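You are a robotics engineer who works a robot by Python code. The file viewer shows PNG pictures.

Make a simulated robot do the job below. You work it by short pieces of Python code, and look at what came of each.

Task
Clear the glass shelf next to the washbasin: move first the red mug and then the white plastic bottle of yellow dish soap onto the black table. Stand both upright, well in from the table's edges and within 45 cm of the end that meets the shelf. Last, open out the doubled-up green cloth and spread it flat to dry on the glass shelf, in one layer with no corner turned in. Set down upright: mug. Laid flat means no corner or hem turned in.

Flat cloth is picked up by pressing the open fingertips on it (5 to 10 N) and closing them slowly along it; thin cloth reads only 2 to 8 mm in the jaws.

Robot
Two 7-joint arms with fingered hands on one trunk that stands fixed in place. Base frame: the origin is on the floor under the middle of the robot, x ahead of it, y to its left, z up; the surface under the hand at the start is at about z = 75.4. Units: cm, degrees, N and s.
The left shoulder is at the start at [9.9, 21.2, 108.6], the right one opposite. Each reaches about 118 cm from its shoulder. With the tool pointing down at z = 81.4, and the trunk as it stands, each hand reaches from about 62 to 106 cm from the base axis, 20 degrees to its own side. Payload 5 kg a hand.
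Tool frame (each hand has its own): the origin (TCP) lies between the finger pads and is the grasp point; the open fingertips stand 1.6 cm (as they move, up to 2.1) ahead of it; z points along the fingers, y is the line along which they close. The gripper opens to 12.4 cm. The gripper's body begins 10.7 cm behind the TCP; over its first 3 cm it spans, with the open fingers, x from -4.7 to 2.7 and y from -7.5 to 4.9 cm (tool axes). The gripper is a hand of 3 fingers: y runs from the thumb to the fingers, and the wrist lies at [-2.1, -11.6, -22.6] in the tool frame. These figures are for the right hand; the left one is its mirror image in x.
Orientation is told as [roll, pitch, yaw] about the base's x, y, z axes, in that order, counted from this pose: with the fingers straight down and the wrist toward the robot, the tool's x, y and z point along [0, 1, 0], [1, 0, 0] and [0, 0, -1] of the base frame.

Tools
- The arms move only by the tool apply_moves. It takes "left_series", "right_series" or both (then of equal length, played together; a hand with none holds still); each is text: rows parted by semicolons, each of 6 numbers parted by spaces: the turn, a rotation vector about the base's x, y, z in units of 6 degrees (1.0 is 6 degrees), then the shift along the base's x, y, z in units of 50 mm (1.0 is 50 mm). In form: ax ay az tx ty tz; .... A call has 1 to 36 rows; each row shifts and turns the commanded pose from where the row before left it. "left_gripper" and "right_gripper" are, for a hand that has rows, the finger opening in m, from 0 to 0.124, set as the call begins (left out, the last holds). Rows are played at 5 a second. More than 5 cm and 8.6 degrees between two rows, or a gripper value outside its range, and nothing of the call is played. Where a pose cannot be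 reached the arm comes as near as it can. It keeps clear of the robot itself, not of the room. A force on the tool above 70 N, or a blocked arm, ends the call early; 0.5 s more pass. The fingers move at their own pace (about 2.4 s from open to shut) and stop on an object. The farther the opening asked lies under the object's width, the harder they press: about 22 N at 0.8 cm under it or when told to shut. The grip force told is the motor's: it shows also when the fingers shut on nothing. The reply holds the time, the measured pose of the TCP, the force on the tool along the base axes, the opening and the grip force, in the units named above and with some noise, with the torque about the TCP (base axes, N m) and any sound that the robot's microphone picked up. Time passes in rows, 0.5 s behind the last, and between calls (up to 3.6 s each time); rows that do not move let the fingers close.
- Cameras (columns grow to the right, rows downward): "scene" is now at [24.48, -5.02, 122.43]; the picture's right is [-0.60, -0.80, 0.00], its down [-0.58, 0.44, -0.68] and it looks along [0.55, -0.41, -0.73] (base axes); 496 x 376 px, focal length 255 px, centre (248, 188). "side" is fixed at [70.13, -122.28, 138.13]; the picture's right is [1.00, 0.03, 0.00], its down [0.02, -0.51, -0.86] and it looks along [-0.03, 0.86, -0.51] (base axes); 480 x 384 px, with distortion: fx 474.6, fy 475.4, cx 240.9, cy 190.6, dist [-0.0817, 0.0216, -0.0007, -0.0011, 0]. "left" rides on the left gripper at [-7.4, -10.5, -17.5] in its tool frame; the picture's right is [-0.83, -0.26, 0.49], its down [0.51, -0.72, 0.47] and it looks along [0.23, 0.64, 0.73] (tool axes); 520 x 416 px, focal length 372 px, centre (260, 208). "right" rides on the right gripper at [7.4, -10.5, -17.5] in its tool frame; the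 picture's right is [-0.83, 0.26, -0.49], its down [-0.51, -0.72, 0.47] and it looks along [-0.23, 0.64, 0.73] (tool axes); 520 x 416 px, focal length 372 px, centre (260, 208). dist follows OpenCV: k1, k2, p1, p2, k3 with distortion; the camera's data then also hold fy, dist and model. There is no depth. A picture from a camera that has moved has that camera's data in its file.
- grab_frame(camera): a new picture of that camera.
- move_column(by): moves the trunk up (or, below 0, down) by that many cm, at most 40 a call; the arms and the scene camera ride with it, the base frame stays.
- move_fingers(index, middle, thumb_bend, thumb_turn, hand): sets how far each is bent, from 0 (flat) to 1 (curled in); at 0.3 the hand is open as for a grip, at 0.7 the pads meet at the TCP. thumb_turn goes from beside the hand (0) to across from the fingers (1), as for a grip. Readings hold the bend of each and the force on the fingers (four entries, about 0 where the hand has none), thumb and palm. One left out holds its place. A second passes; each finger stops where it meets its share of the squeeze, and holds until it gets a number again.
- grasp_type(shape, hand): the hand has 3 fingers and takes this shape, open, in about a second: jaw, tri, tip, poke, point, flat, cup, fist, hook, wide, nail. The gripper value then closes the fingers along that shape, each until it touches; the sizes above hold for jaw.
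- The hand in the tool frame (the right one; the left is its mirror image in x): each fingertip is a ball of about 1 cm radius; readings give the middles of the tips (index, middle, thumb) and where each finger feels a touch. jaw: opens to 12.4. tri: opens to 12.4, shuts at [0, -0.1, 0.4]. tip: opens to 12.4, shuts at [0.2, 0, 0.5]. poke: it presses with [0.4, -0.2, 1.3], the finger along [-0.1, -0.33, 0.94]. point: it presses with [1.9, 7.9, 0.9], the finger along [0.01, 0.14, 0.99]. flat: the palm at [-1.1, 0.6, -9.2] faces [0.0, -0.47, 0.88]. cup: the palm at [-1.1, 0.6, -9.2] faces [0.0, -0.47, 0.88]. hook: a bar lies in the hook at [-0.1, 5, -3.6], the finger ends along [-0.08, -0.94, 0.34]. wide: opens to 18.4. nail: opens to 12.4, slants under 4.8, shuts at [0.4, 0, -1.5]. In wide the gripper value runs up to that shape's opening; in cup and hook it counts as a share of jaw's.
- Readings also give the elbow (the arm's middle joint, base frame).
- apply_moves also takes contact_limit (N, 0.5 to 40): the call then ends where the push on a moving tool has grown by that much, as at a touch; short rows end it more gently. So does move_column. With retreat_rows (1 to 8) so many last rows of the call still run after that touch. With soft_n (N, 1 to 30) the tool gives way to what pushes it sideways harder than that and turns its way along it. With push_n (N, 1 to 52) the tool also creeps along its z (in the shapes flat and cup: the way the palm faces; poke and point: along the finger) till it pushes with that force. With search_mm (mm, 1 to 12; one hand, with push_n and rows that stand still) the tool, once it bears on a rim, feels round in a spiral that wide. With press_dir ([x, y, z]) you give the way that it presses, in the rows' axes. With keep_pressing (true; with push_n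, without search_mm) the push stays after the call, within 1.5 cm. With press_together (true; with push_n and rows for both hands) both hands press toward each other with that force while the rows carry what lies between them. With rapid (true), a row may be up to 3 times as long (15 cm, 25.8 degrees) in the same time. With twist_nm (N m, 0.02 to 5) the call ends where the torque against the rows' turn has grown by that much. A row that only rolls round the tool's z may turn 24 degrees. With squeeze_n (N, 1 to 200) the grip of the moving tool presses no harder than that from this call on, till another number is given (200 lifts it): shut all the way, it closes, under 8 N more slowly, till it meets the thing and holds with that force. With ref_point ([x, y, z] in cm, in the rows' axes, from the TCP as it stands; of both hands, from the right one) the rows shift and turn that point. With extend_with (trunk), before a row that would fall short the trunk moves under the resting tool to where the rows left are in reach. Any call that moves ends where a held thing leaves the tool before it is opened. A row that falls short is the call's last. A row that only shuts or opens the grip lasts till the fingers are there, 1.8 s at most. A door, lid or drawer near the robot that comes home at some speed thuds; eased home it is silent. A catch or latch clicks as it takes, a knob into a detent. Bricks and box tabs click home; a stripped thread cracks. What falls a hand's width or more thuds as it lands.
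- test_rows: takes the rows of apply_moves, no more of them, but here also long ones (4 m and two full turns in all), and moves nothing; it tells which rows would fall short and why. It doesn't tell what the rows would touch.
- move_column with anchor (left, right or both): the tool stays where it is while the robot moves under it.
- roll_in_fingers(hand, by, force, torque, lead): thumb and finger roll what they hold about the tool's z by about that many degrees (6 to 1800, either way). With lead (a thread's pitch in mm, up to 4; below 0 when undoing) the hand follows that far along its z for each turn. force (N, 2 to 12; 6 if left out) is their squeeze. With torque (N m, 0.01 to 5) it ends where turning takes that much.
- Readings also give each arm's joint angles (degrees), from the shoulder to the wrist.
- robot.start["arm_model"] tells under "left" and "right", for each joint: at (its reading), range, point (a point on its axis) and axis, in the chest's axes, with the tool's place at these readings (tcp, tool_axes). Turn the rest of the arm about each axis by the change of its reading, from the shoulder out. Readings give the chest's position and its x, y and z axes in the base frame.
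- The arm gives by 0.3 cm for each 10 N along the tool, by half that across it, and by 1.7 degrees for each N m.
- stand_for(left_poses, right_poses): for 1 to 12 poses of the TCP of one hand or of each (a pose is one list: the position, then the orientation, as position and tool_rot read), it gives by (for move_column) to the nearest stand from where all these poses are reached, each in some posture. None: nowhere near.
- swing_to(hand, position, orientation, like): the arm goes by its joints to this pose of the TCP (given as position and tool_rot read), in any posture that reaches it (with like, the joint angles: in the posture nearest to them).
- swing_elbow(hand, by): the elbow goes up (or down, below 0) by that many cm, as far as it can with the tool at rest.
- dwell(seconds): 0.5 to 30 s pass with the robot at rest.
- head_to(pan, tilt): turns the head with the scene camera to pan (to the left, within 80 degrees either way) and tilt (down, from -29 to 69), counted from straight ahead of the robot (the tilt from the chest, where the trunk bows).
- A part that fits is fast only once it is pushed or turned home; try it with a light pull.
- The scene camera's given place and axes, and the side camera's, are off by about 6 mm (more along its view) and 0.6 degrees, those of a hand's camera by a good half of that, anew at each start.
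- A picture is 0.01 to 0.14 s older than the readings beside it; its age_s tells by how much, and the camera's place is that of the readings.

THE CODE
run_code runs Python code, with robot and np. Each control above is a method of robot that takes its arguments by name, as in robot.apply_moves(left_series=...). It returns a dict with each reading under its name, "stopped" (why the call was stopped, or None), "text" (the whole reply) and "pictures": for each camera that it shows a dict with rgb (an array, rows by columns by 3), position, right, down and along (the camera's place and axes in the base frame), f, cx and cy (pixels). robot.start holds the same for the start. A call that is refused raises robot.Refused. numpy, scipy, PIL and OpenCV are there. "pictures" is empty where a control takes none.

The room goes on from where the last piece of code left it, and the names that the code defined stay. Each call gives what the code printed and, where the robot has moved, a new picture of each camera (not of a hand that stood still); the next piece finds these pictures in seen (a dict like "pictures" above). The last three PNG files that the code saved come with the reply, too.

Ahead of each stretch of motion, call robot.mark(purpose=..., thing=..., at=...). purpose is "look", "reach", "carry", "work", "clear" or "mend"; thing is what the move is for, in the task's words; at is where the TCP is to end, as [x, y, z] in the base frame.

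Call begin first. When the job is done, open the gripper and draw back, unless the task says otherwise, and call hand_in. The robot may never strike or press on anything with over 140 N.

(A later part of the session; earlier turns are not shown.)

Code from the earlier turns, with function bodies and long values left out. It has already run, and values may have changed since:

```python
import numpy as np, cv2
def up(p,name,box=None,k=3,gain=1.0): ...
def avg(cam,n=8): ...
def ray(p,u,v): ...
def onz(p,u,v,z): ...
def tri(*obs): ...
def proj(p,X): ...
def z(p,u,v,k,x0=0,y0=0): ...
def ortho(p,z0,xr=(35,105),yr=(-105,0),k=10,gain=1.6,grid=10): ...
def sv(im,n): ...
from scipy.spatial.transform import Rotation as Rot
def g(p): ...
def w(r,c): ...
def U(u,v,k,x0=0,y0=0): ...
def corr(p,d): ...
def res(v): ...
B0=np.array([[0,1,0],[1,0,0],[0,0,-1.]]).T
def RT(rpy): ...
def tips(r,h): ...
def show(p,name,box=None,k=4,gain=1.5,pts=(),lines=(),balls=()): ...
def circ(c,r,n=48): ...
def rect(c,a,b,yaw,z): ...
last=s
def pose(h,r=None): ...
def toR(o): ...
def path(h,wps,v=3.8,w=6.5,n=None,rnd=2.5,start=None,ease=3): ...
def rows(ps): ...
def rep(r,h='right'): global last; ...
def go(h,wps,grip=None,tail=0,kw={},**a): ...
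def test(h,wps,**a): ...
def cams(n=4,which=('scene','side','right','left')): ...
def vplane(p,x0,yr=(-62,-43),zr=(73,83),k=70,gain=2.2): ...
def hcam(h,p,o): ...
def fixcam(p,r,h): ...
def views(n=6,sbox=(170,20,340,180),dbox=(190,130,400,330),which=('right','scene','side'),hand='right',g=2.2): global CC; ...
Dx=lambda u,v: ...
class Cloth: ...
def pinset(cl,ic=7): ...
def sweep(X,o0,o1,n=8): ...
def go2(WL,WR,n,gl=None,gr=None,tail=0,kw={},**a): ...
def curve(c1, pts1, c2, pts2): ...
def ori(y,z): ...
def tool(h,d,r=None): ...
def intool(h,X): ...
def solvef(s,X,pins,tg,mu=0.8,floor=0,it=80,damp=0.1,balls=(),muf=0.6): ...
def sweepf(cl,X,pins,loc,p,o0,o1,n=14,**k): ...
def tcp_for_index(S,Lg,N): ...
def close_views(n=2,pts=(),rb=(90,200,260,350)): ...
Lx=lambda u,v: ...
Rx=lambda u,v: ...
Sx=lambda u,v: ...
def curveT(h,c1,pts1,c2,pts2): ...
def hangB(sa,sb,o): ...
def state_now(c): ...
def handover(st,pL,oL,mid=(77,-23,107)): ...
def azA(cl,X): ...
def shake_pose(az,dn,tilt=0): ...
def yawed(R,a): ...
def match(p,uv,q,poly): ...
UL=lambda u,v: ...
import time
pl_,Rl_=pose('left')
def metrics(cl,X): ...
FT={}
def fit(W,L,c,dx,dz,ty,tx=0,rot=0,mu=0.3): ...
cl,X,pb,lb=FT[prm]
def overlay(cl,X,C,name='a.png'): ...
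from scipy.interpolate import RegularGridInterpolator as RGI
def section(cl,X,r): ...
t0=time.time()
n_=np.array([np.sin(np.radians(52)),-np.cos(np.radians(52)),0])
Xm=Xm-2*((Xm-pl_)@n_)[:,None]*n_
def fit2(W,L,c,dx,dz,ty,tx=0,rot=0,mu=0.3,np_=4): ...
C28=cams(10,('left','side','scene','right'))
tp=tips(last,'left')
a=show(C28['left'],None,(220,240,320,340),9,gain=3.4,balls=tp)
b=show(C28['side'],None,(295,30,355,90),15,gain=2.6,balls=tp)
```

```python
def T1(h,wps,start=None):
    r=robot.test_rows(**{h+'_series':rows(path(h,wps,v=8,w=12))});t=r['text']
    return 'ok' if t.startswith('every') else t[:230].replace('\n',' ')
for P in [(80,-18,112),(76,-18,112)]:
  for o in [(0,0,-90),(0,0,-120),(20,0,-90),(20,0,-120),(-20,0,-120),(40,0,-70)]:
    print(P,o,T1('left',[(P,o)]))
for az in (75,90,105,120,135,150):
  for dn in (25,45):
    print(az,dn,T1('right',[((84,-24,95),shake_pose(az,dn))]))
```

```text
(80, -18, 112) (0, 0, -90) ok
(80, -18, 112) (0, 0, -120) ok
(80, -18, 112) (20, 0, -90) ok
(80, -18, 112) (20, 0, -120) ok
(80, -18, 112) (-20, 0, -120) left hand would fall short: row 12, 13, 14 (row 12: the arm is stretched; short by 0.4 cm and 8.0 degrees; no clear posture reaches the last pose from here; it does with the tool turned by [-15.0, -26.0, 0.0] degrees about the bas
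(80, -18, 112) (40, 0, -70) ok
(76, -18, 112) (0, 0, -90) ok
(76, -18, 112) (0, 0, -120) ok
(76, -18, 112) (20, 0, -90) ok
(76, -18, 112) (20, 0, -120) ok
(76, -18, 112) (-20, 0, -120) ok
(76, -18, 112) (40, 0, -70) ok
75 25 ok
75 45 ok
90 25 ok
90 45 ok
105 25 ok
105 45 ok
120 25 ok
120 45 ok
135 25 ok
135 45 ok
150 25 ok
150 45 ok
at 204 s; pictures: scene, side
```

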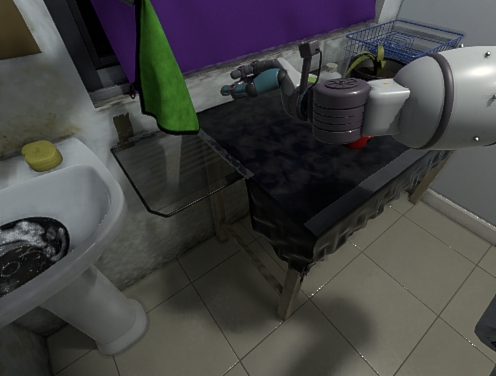

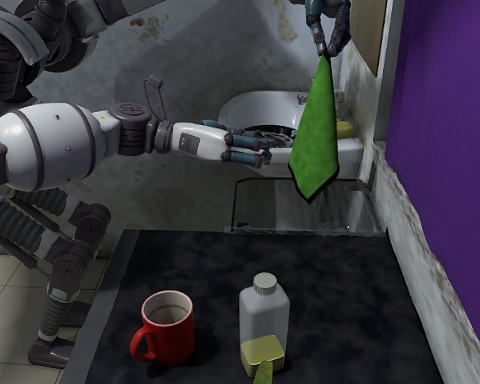

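```python
WL=[((80,-18,112),(10,0,-110))];WR=[((77,-38,99.5),shake_pose(72,23)),((84,-35,99.5),shake_pose(110,30))]
r=robot.test_rows(left_series=rows(path('left',WL,n=27)),right_series=rows(path('right',WR,n=27)));print(r['text'][:300])
if r['text'].startswith('every'):
    robot.mark(purpose='reach',thing='green cloth',at=[84,-35,99.5])
    go2(WL,WR,27,tail=3)
    C29=cams(2)
    a=show(C29['scene'],None,(100,0,300,170),5,gain=2.2);b=show(C29['side'],None,(230,30,400,215),850/185,gain=2.2)
    h=min(a.shape[0],b.shape[0]);sv(np.hstack([a[:h],b[:h]]),'b.png')
    sv(np.hstack([show(C29[h],None,None,1.9,gain=2.2) for h in ('left','right')]),'a.png')
```

```text
every row is in reach
left fingertips at the last pose, as now bent (base frame): [[79.0, -18.5, 111.0], [81.3, -18.9, 111.5], [80.4, -17.2, 111.3]]
right fingertips at the last pose, as now bent (base frame): [[86.5, -33.2, 100.0], [86.9, -34.3, 97.9], [81.0, -35.7, 99.4]]
t 210.1 stopped None {'position': [80.12, -17.96, 111.73], 'tool_rot': [9.7, 0.0, -110.0], 'force': [-0.2, 0.5, -0.1], 'torque': [0.0, 0.03, 0.0], 'grip_width': 0.0, 'finger_force': 12.3, 'finger forces': [0.0, 0.1, 0.1, 0.1, 0.0, 0.1], 'joint angles': [136.3, 9.6, -72.5, 64.4, 115.1, -81.7, -53.9], 'elbow': [56.68, 25.68, 117.98]}
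t 210.1 stopped None {'position': [83.91, -35.01, 99.53], 'tool_rot': [60.1, 0.3, 20.1], 'force': [-0.2, -0.4, -0.3], 'torque': [0.0, -0.02, 0.03], 'grip_width': 3.81, 'finger_force': 0.0, 'finger forces': [0.1, 0.0, 0.0, 0.0, 0.0, 0.1], 'joint angles': [110.5, 59.5, -63.7, 70.0, 138.1, -68.3, 2.2], 'elbow': [36.28, -60.53, 102.63]}
at 210 s; pictures: scene, right, left, side, b.png, a.png
```

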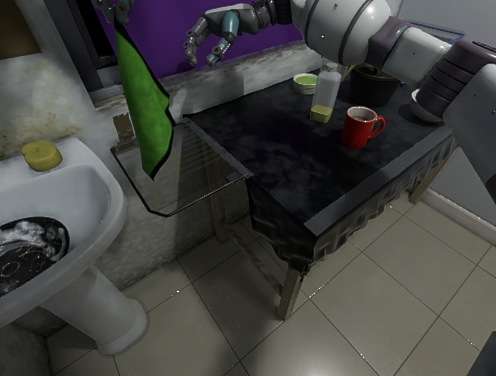

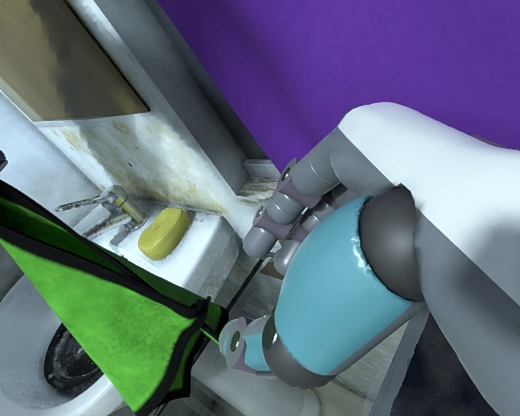

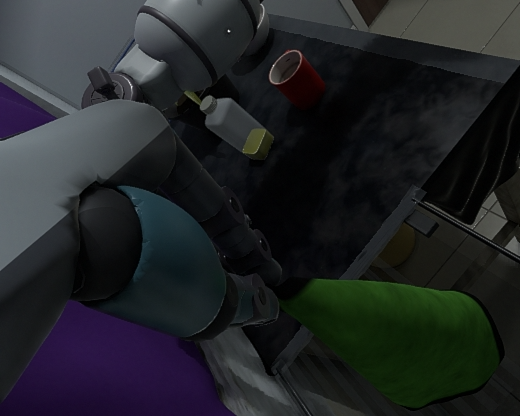

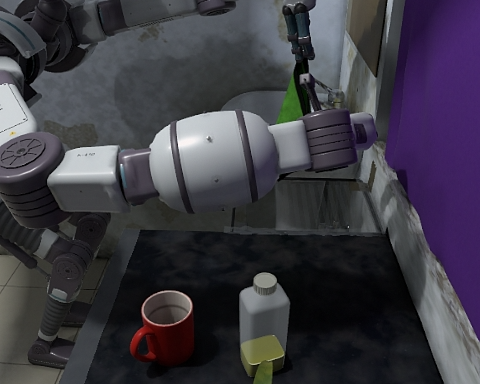

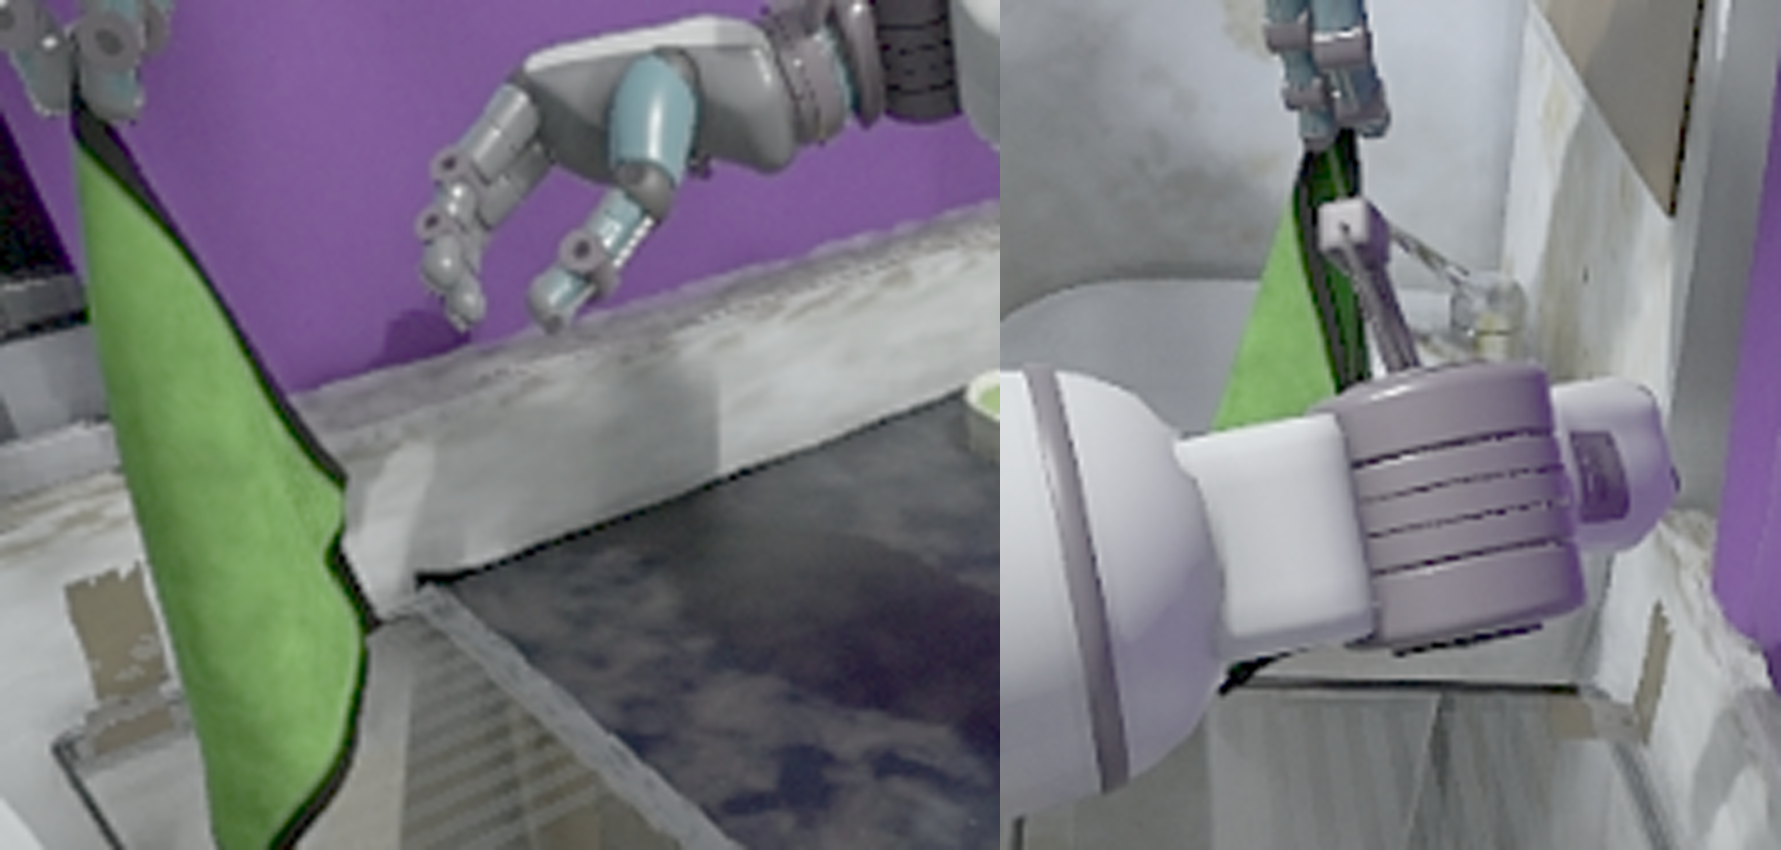

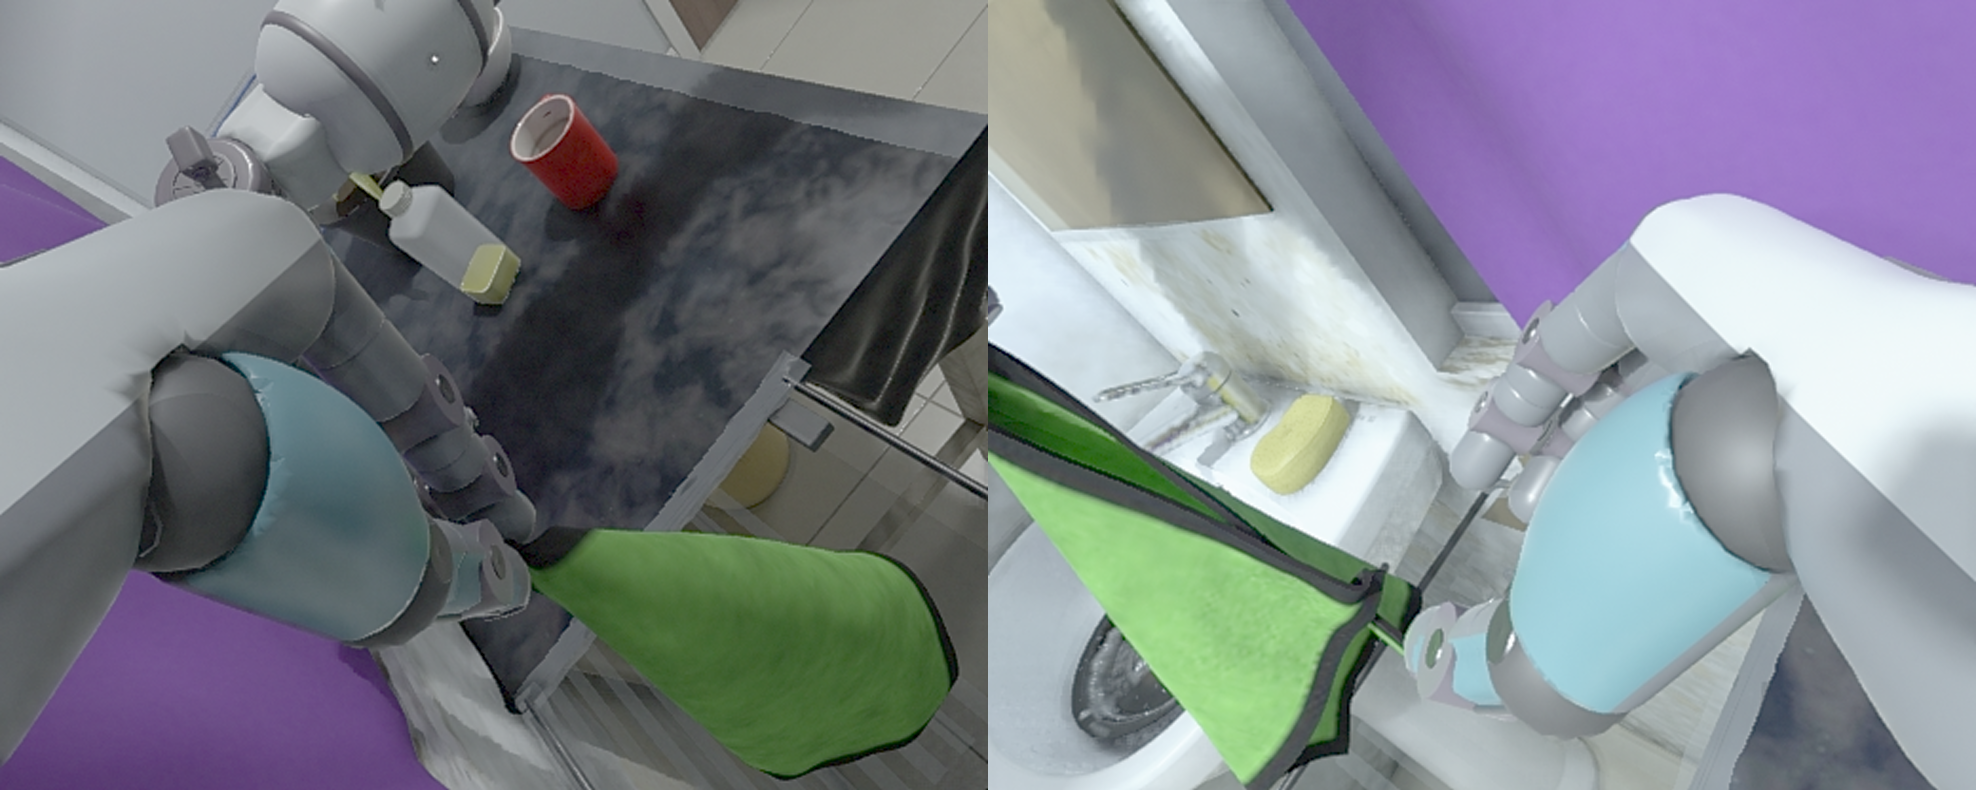

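```python
C30=cams(6,('right','scene','left'))
sv(show(C30['right'],None,(110,246,250,386),10,gain=2.6),'a.png')
sv(show(C30['scene'],None,(130,60,200,140),14,gain=2.6),'b.png')
sv(show(C30['right'],None,(0,146,270,416),5,gain=2.4),'c.png')
```

```text
at 210 s; pictures: a.png, b.png, c.png
```

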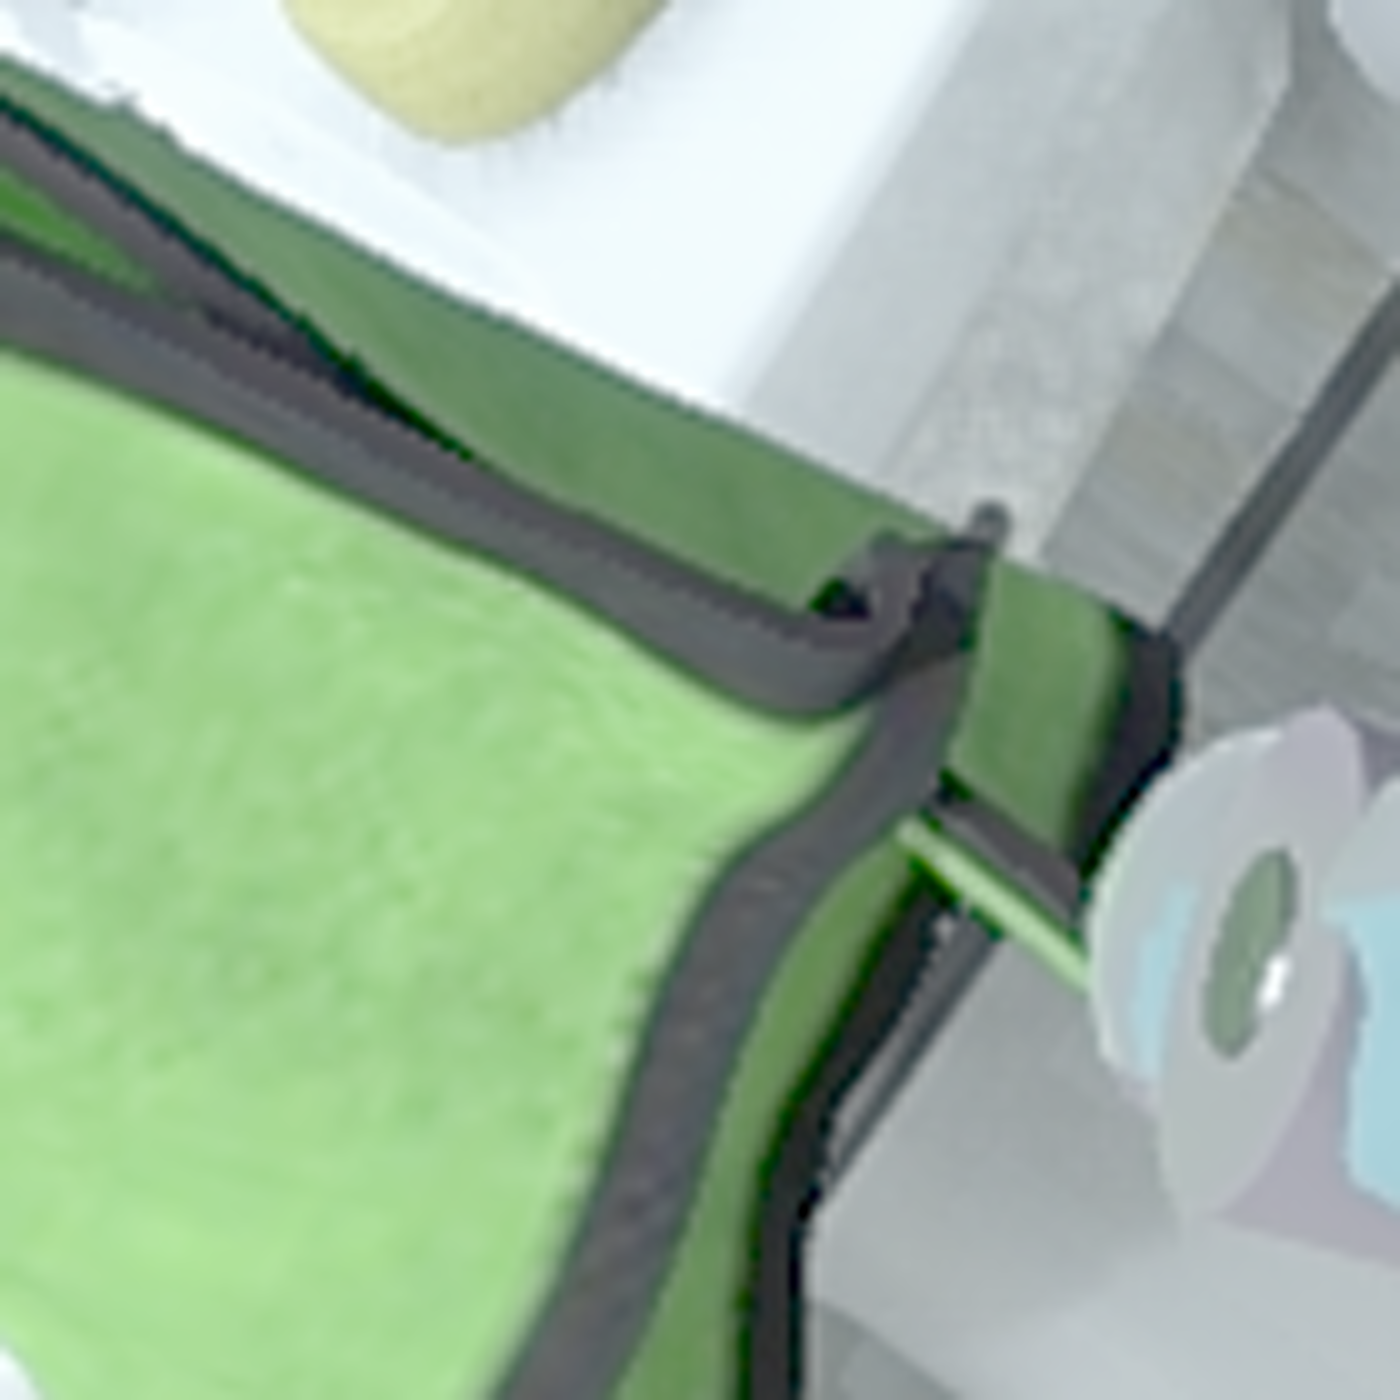

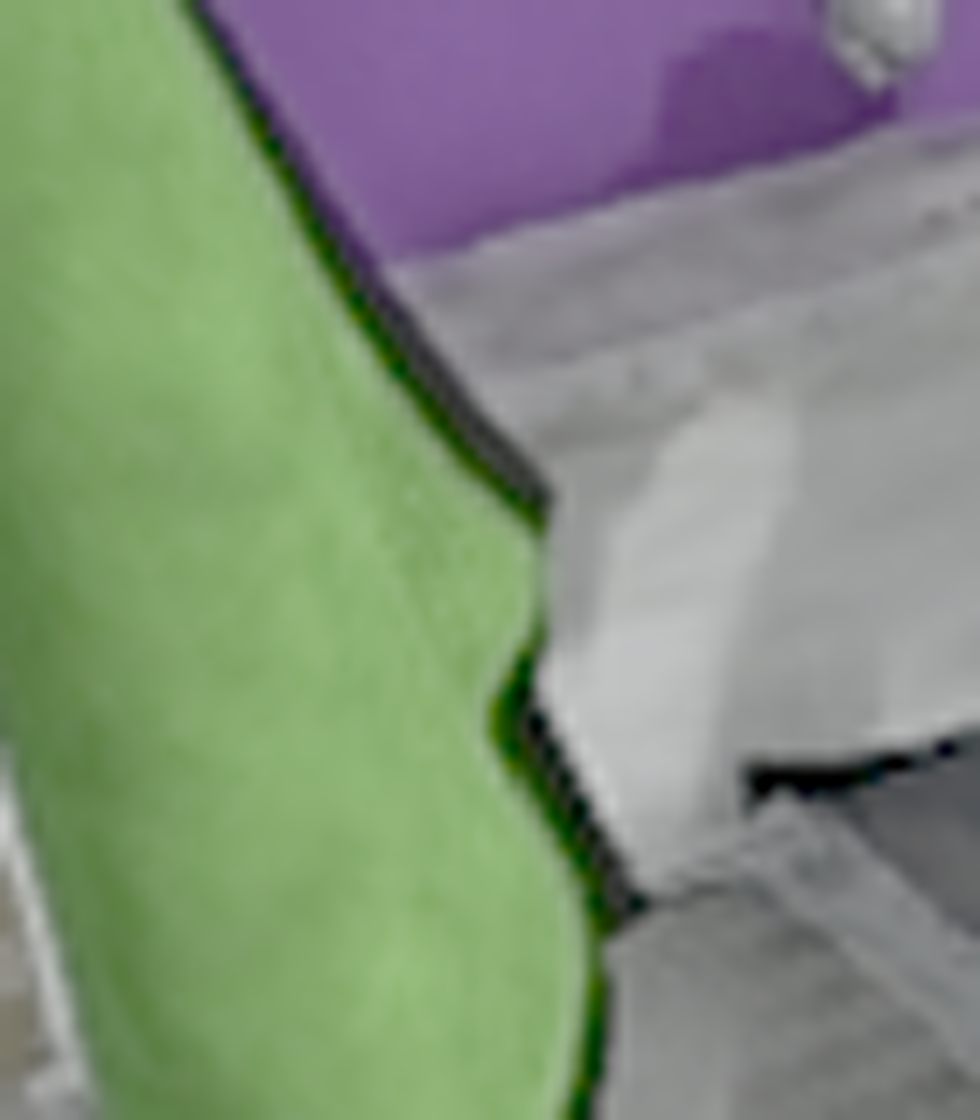

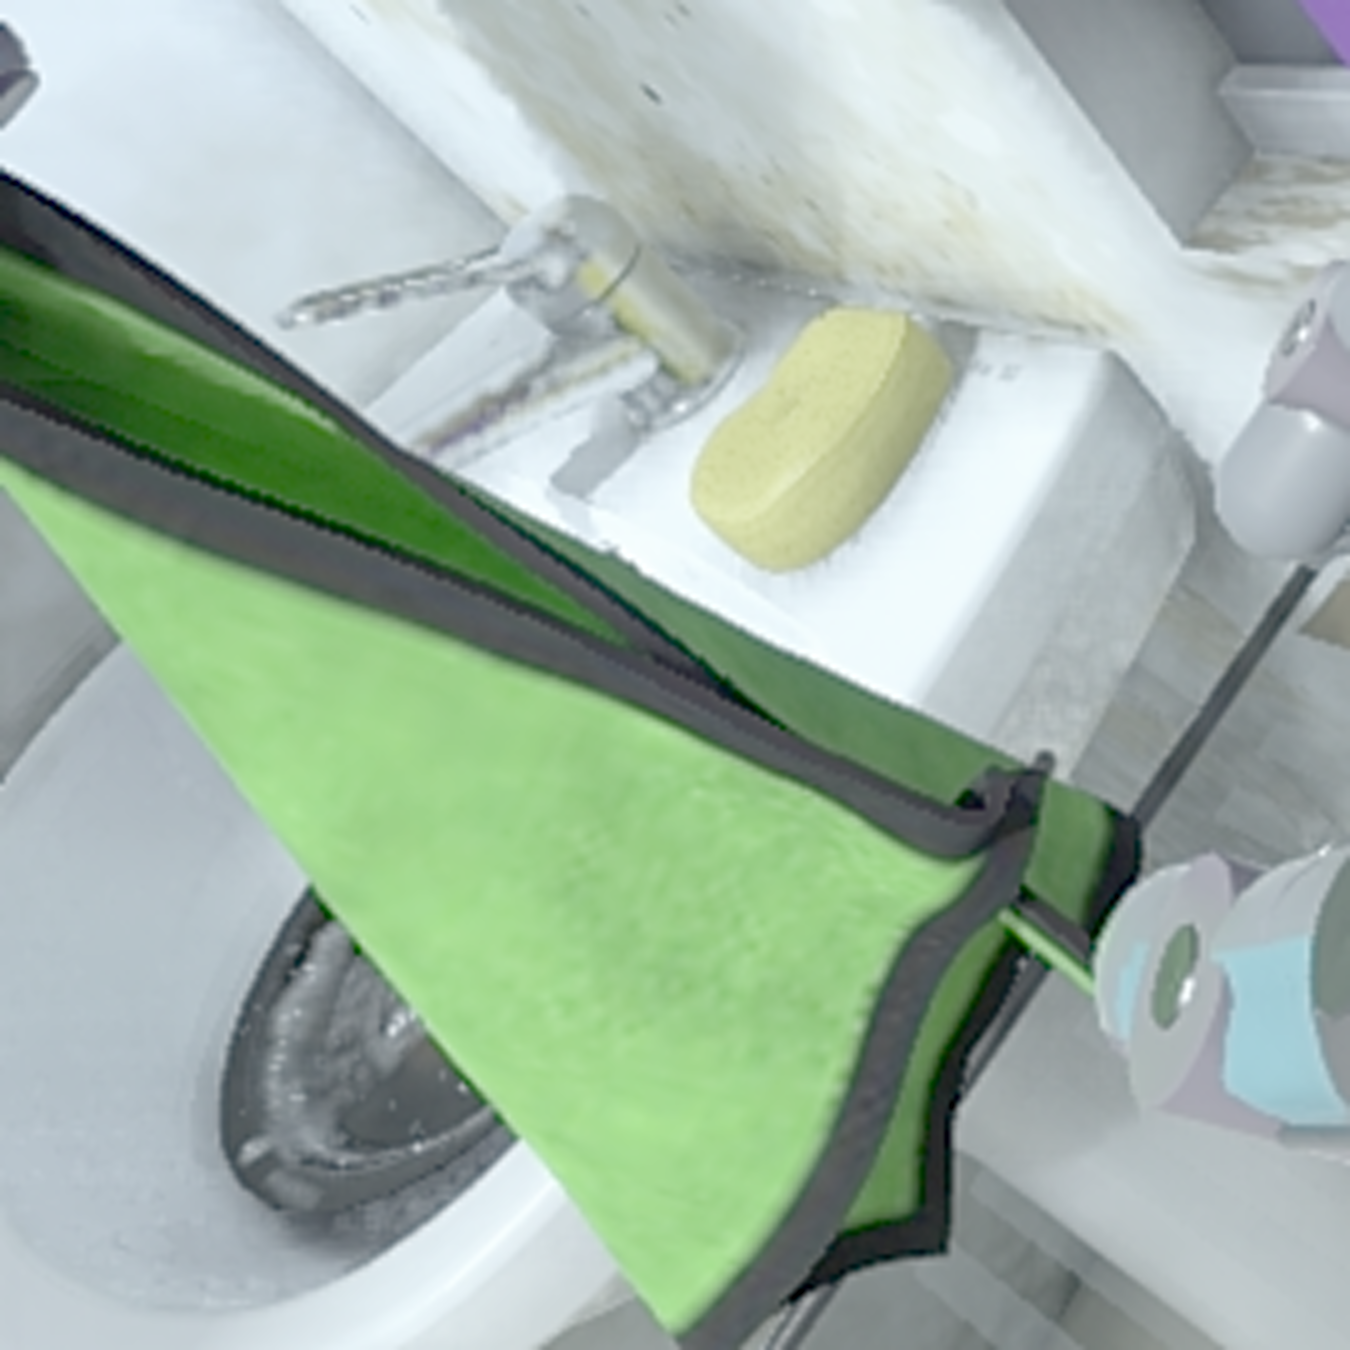

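```python
R_,S_,L_=C30['right'],C30['scene'],C30['left']
UR=lambda u,v:U(u,v,10,110,246);US=lambda u,v:U(u,v,14,130,60)
sh=[UR(*q) for q in [(0,240),(200,315),(400,420),(600,530),(700,585),(800,620),(860,615),(870,560),(885,535)]]
for q in [(300,150),(390,275),(470,395),(548,490)]: print('short',q,match(S_,US(*q),R_,sh))
lg=[UR(*q) for q in [(985,560),(965,680),(940,780),(880,840),(790,930),(730,1080),(680,1250),(620,1400),(500,1600)]]
for q in [(540,665),(520,720),(560,820),(600,930),(608,1020),(590,1110)]: print('long',q,match(S_,US(*q),R_,lg))
dh=[UR(*q) for q in [(300,340),(500,480),(950,775),(1080,880),(1250,1010)]]
for q in [(535,690),(590,800),(645,905)]: print('Dhem',q,match(S_,US(*q),R_,dh))
print(R_['position'])
print('C',tri((R_,*U(945,1248,5,0,146)),(S_,153,180)))
sv(show(C30['scene'],None,(100,10,220,200),7,gain=2.6),'b.png')
```

```text
short (300, 150) (array([ 80.62, -21.31, 100.63]), 0.02, 0.0)
short (390, 275) (array([ 81.24, -22.33,  98.29]), 0.02, 1.55)
short (470, 395) (array([ 81.63, -23.22,  95.95]), 0.02, 2.89)
short (548, 490) (array([ 82.36, -24.33,  93.74]), 0.09, 5.98)
long (540, 665) (array([ 81.55, -23.24,  91.15]), 0.0, 2.62)
long (520, 720) (array([ 81.04, -22.49,  90.61]), 0.01, 3.29)
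long (560, 820) (array([ 78.86, -22.03,  89.88]), 0.0, 5.11)
long (600, 930) (array([ 77.13, -21.67,  88.75]), 0.0, 6.39)
long (608, 1020) (array([ 75.94, -21.03,  87.86]), 0.0, 7.19)
long (590, 1110) (array([ 75.19, -20.09,  86.88]), 0.02, 7.53)
Dhem (535, 690) (array([ 82.11, -23.23,  90.43]), 0.0, 2.25)
Dhem (590, 800) (array([ 82.17, -23.73,  88.05]), 0.01, 3.46)
Dhem (645, 905) (array([ 82.03, -23.91,  86.15]), 0.41, 4.0)
[ 78.15146122 -49.5206042  114.7422684 ]
C (array([ 75.94, -12.92,  76.92]), [0.01, 0.01])
at 210 s; pictures: b.png
```

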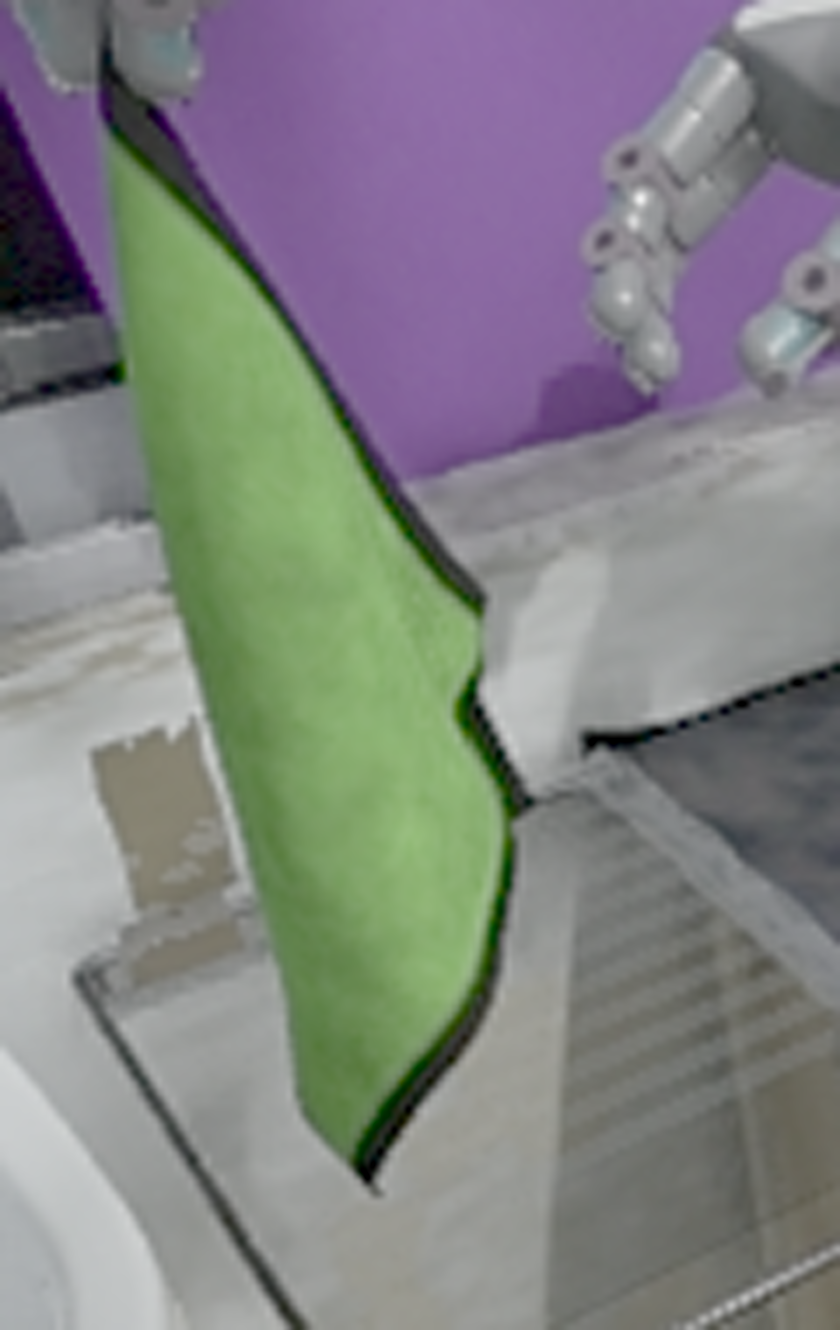

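```python
def frame(z,y): return ori(y,z)
nz=lambda v:np.array(v,float)/np.linalg.norm(v)
def rx(R,a): return Rot.from_euler('x',a,degrees=True)*R
Lsp=toR((60,0,-90));Rsp=frame((0.42,0,-0.91),(0,1,0))
Lend=frame((0.72,0.1,-0.69),(-0.55,-0.5,-0.65));Rend=frame((0.38,0.45,-0.81),(0,0.87,0.5))
for R in (Lsp,Lend,Rsp,Rend): print(np.round((R.as_matrix()@B0).T,2).tolist())
g=shake_pose(90,35)
WR=[((82.1,-23.2,87),g),((88,-20,96),frame((0.3,0.5,-0.8),(0.7,0.6,0.6))),((93.5,-12,99),Rsp),((93.5,-30,77.6),Rend)]
WL=[((80,-18,111.7),None),((75,-16,107),(35,0,-100)),((69,-12,99),Lsp),((69,-30,77.6),Lend)]
print(T1('right',WR));print(T1('left',WL))
print(robot.start['arm_model']['left'])
```

```text
[[0.5, 0.0, 0.87], [0.0, -1.0, 0.0], [0.87, 0.0, -0.5]]
[[0.41, -0.86, 0.31], [-0.56, -0.51, -0.66], [0.72, 0.1, -0.69]]
[[-0.91, 0.0, -0.42], [0.0, 1.0, 0.0], [0.42, 0.0, -0.91]]
[[-0.93, 0.19, -0.33], [0.01, 0.87, 0.49], [0.38, 0.45, -0.81]]
ok
ok
{'at': [108.63, 22.98, -52.26, 116.3, 46.23, -115.17, 65.82], 'range': [[-66.0, 170.0], [-23.0, 147.0], [-147.0, 147.0], [2.0, 144.0], [-164.0, 164.0], [-115.0, 115.0], [-172.0, 172.0]], 'point': [[2.0, 12.79, 0.0], [2.0, 21.17, 0.0], [14.52, 26.78, 4.22], [44.08, 37.24, 16.51], [42.81, 25.67, 25.29], [33.82, 0.87, 39.64], [39.08, 0.87, 38.05]], 'axis': [[0.0, -1.0, 0.0], [-0.3194, 0.0, 0.9476], [-0.8724, -0.3904, -0.2941], [0.4791, -0.5635, -0.673], [0.2996, 0.8257, -0.478], [-0.2644, -0.4095, -0.8731], [-0.9571, 0.0001, 0.2898]], 'slides': [False, False, False, False, False, False, False], 'tcp': [56.47, -1.26, 28.26], 'tool_axes': [[0.0001, 1.0, 0.0], [0.8074, -0.0001, 0.5899], [0.5899, 0.0, -0.8074]]}
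at 210 s; pictures: scene, side
```

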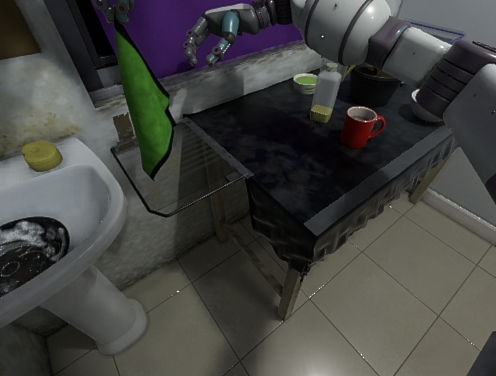

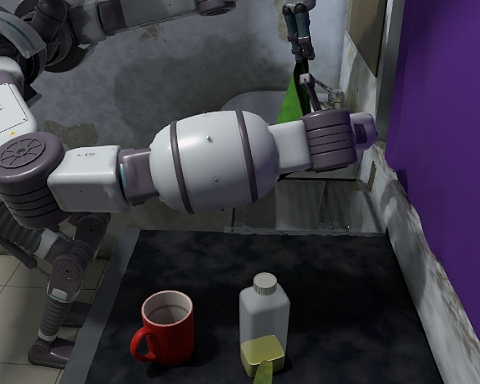

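```python
g=shake_pose(90,35);G=g.as_matrix()@B0
P=np.array([82.1,-22.65,87.1]);T=P-G@np.array([0.4,0,0.5]);T0=T-3.8*G[:,2];print(T,T0)
robot.mark(purpose='reach',thing='green cloth',at=T.round(1).tolist())
go('right',[(T0,g)],v=2.2,tail=2)
C31=cams(4,('right','scene','side'));tp=tips(last,'right');print(tp.round(2))
sv(show(C31['right'],None,(140,216,300,376),9,gain=2.6,balls=tp),'a.png')
sv(show(C31['scene'],None,(135,70,215,160),13,gain=2.6,balls=tp),'b.png')
```

```text
[ 82.1       -23.2890066  87.0591274] [ 82.1        -26.40178436  89.23871786]
t 212.8 stopped None {'position': [82.12, -26.38, 89.17], 'tool_rot': [55.1, 0.0, -0.2], 'force': [-0.5, -0.4, -1.1], 'torque': [0.03, 0.0, -0.02], 'grip_width': 3.81, 'finger_force': 0.0, 'finger forces': [0.1, 0.0, 0.1, 0.0, 0.1, 0.0], 'joint angles': [106.7, 68.0, -74.6, 97.8, 115.5, -30.9, 29.4], 'elbow': [29.98, -64.35, 102.17]}
[[ 85.11 -25.47  89.48]
 [ 85.06 -26.87  87.56]
 [ 79.03 -26.09  88.93]]
at 213 s; pictures: scene, right, side, a.png, b.png
```

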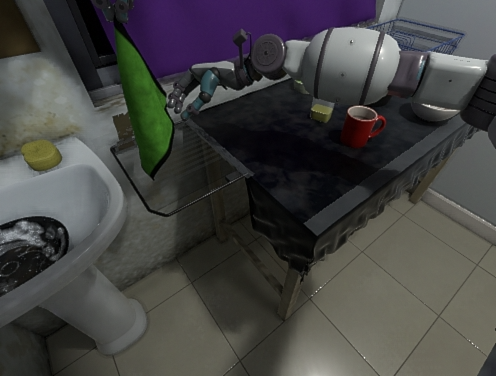

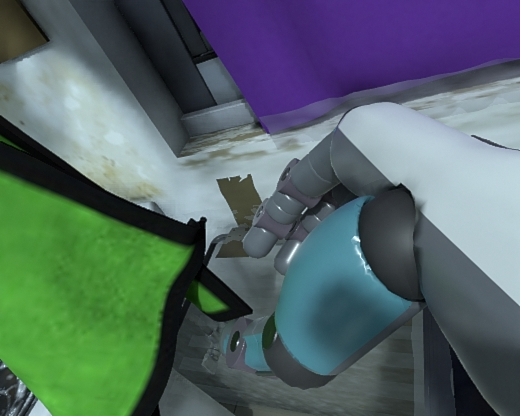

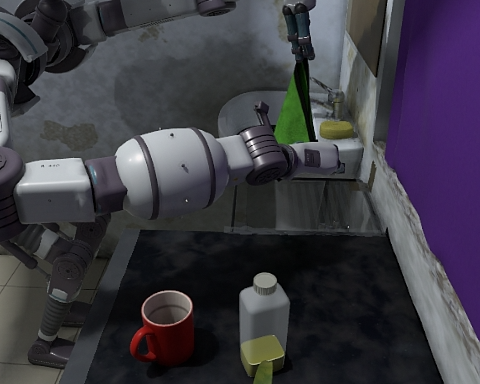

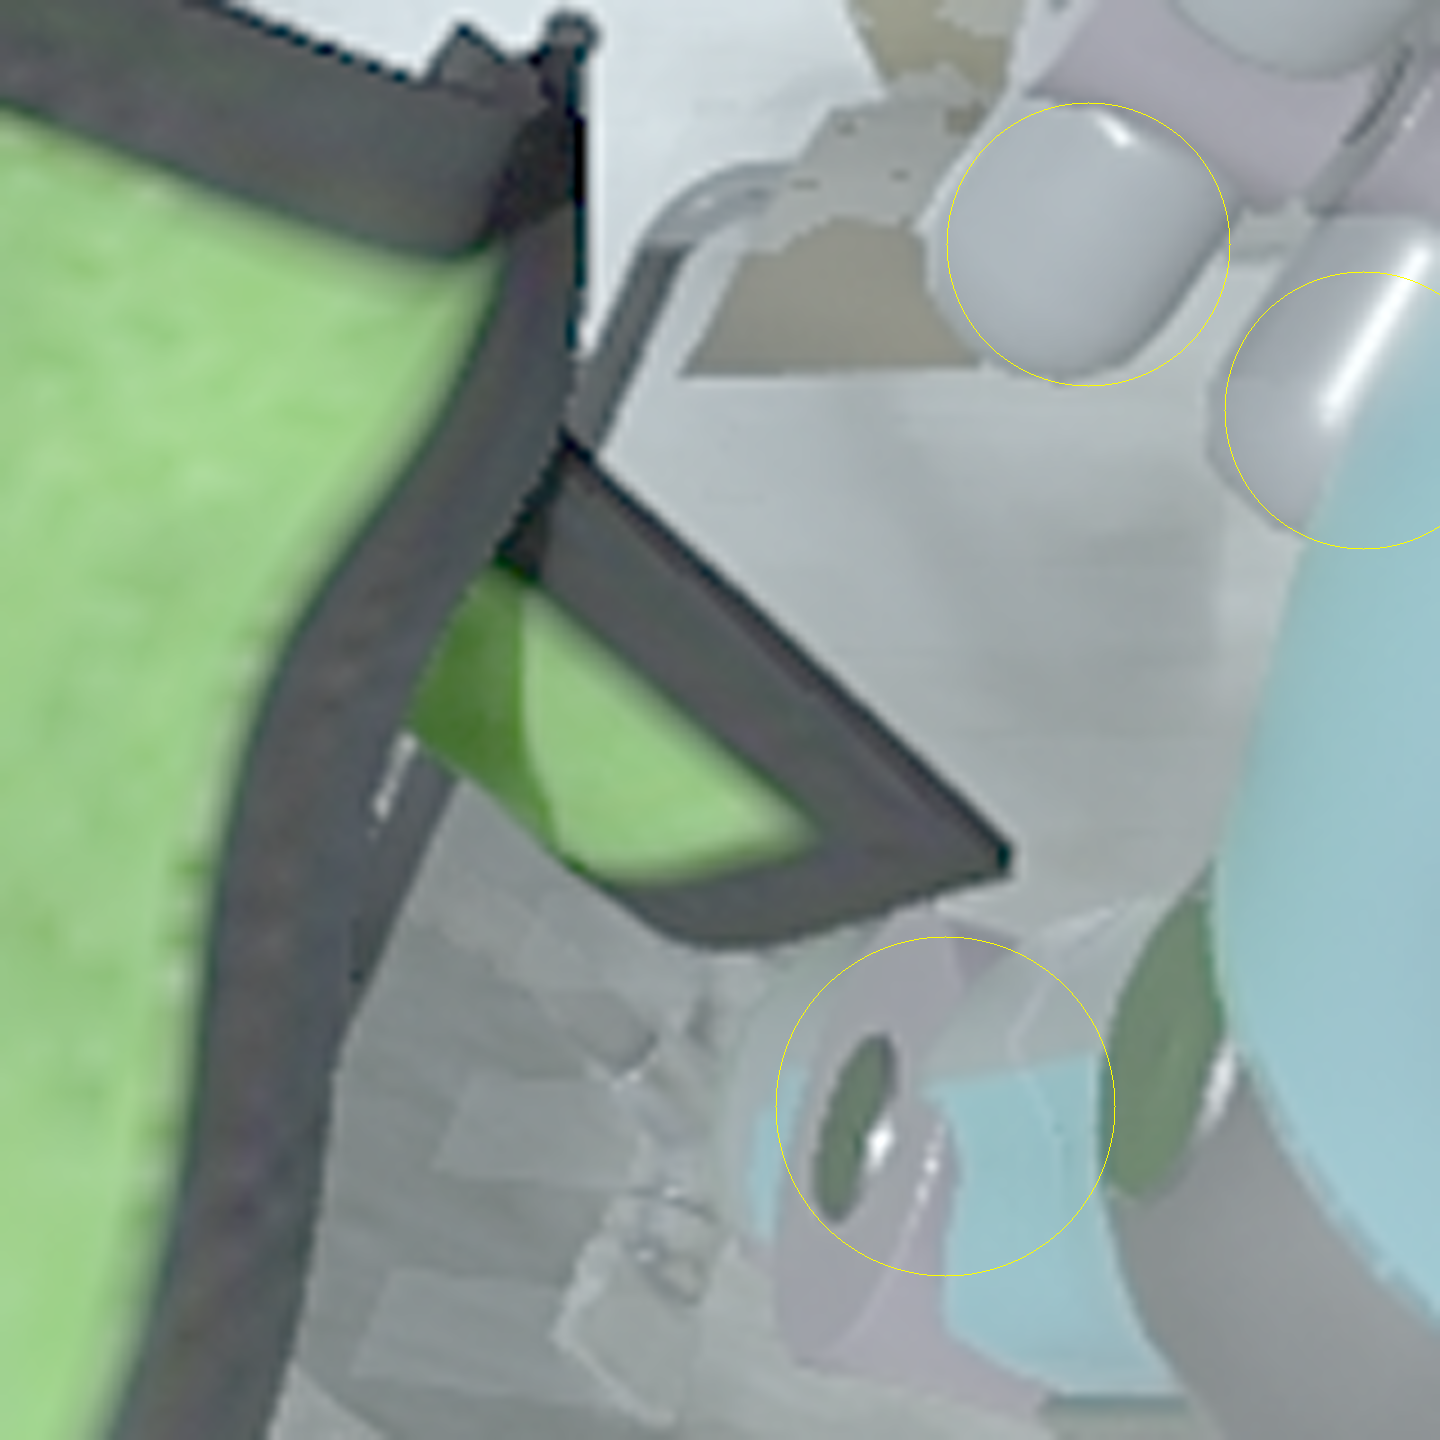

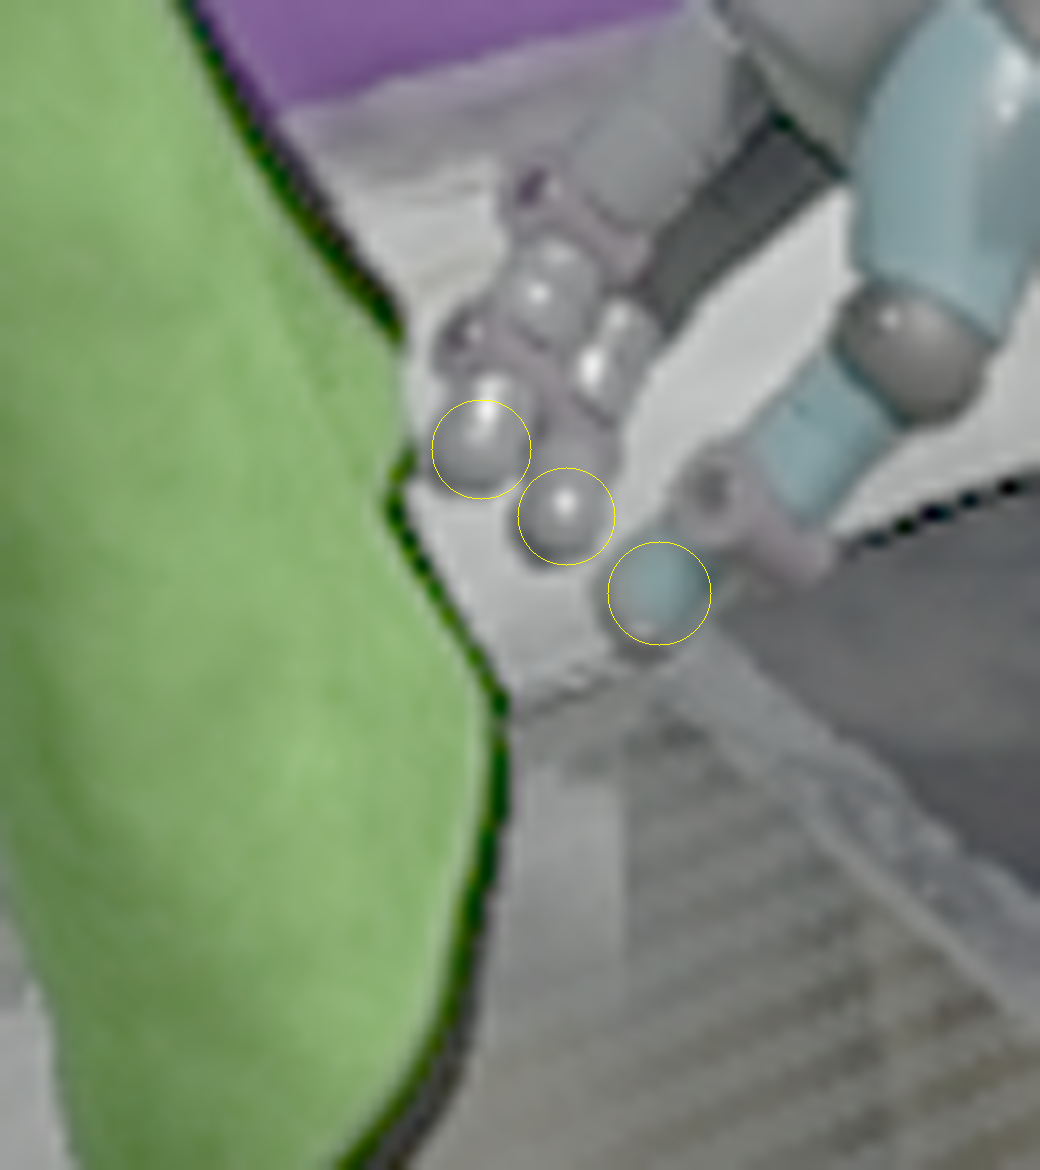

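```python
C32=cams(4,('right','scene','left'));R_,S_=C32['right'],C32['scene']
print(np.abs(C32['right']['rgb'].astype(float)-C31['right']['rgb'])[216:376,140:300].mean())
UR=lambda u,v:U(u,v,9,140,216)
uv=UR(1012,862)
for z in (85.6,86.0,86.3,86.6,87):
    Dp=onz(R_,*uv,z);print(np.round(Dp,2),np.round((proj(S_,Dp)[0]-[135,70]+.5)*13-.5),np.round(np.linalg.norm(Dp-tool('left',(-0.4,0,0.5))),2))
print(tri((R_,*uv),(S_,*U(508,712,13,135,70))))
print('before', np.linalg.norm(np.array([86.75,-18.24,88.97])-(pl_+(Rl_.as_matrix()@B0)@[-0.4,0,0.5])))
o,d=ray(S_,*U(645,905,14,130,60));print([np.round(onz(S_,*U(645,905,14,130,60),z),2) for z in (86,86.3,86.6)])
sv(show(R_,None,(140,216,300,376),9,gain=2.6,balls=tp),'a.png')
sv(show(S_,None,(150,95,190,135),26,gain=2.6,balls=tp),'b.png')
sv(show(C32['left'],None,(220,220,520,416),5,gain=3,balls=tp),'c.png')
```

```text
5.13955078125
[ 82.48 -23.89  85.6 ] [510. 705.] 26.41
[ 82.25 -24.14  86.  ] [522. 688.] 26.06
[ 82.09 -24.34  86.3 ] [531. 675.] 25.8
[ 81.92 -24.53  86.6 ] [541. 662.] 25.55
[ 81.7  -24.79  87.  ] [554. 645.] 25.22
(array([ 82.53, -23.82,  85.46]), [0.03, 0.03])
before 25.6885922885625
[array([ 81.38, -23.97,  86.  ]), array([ 80.91, -23.81,  86.3 ]), array([ 80.44, -23.65,  86.6 ])]
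at 213 s; pictures: a.png, b.png, c.png
```

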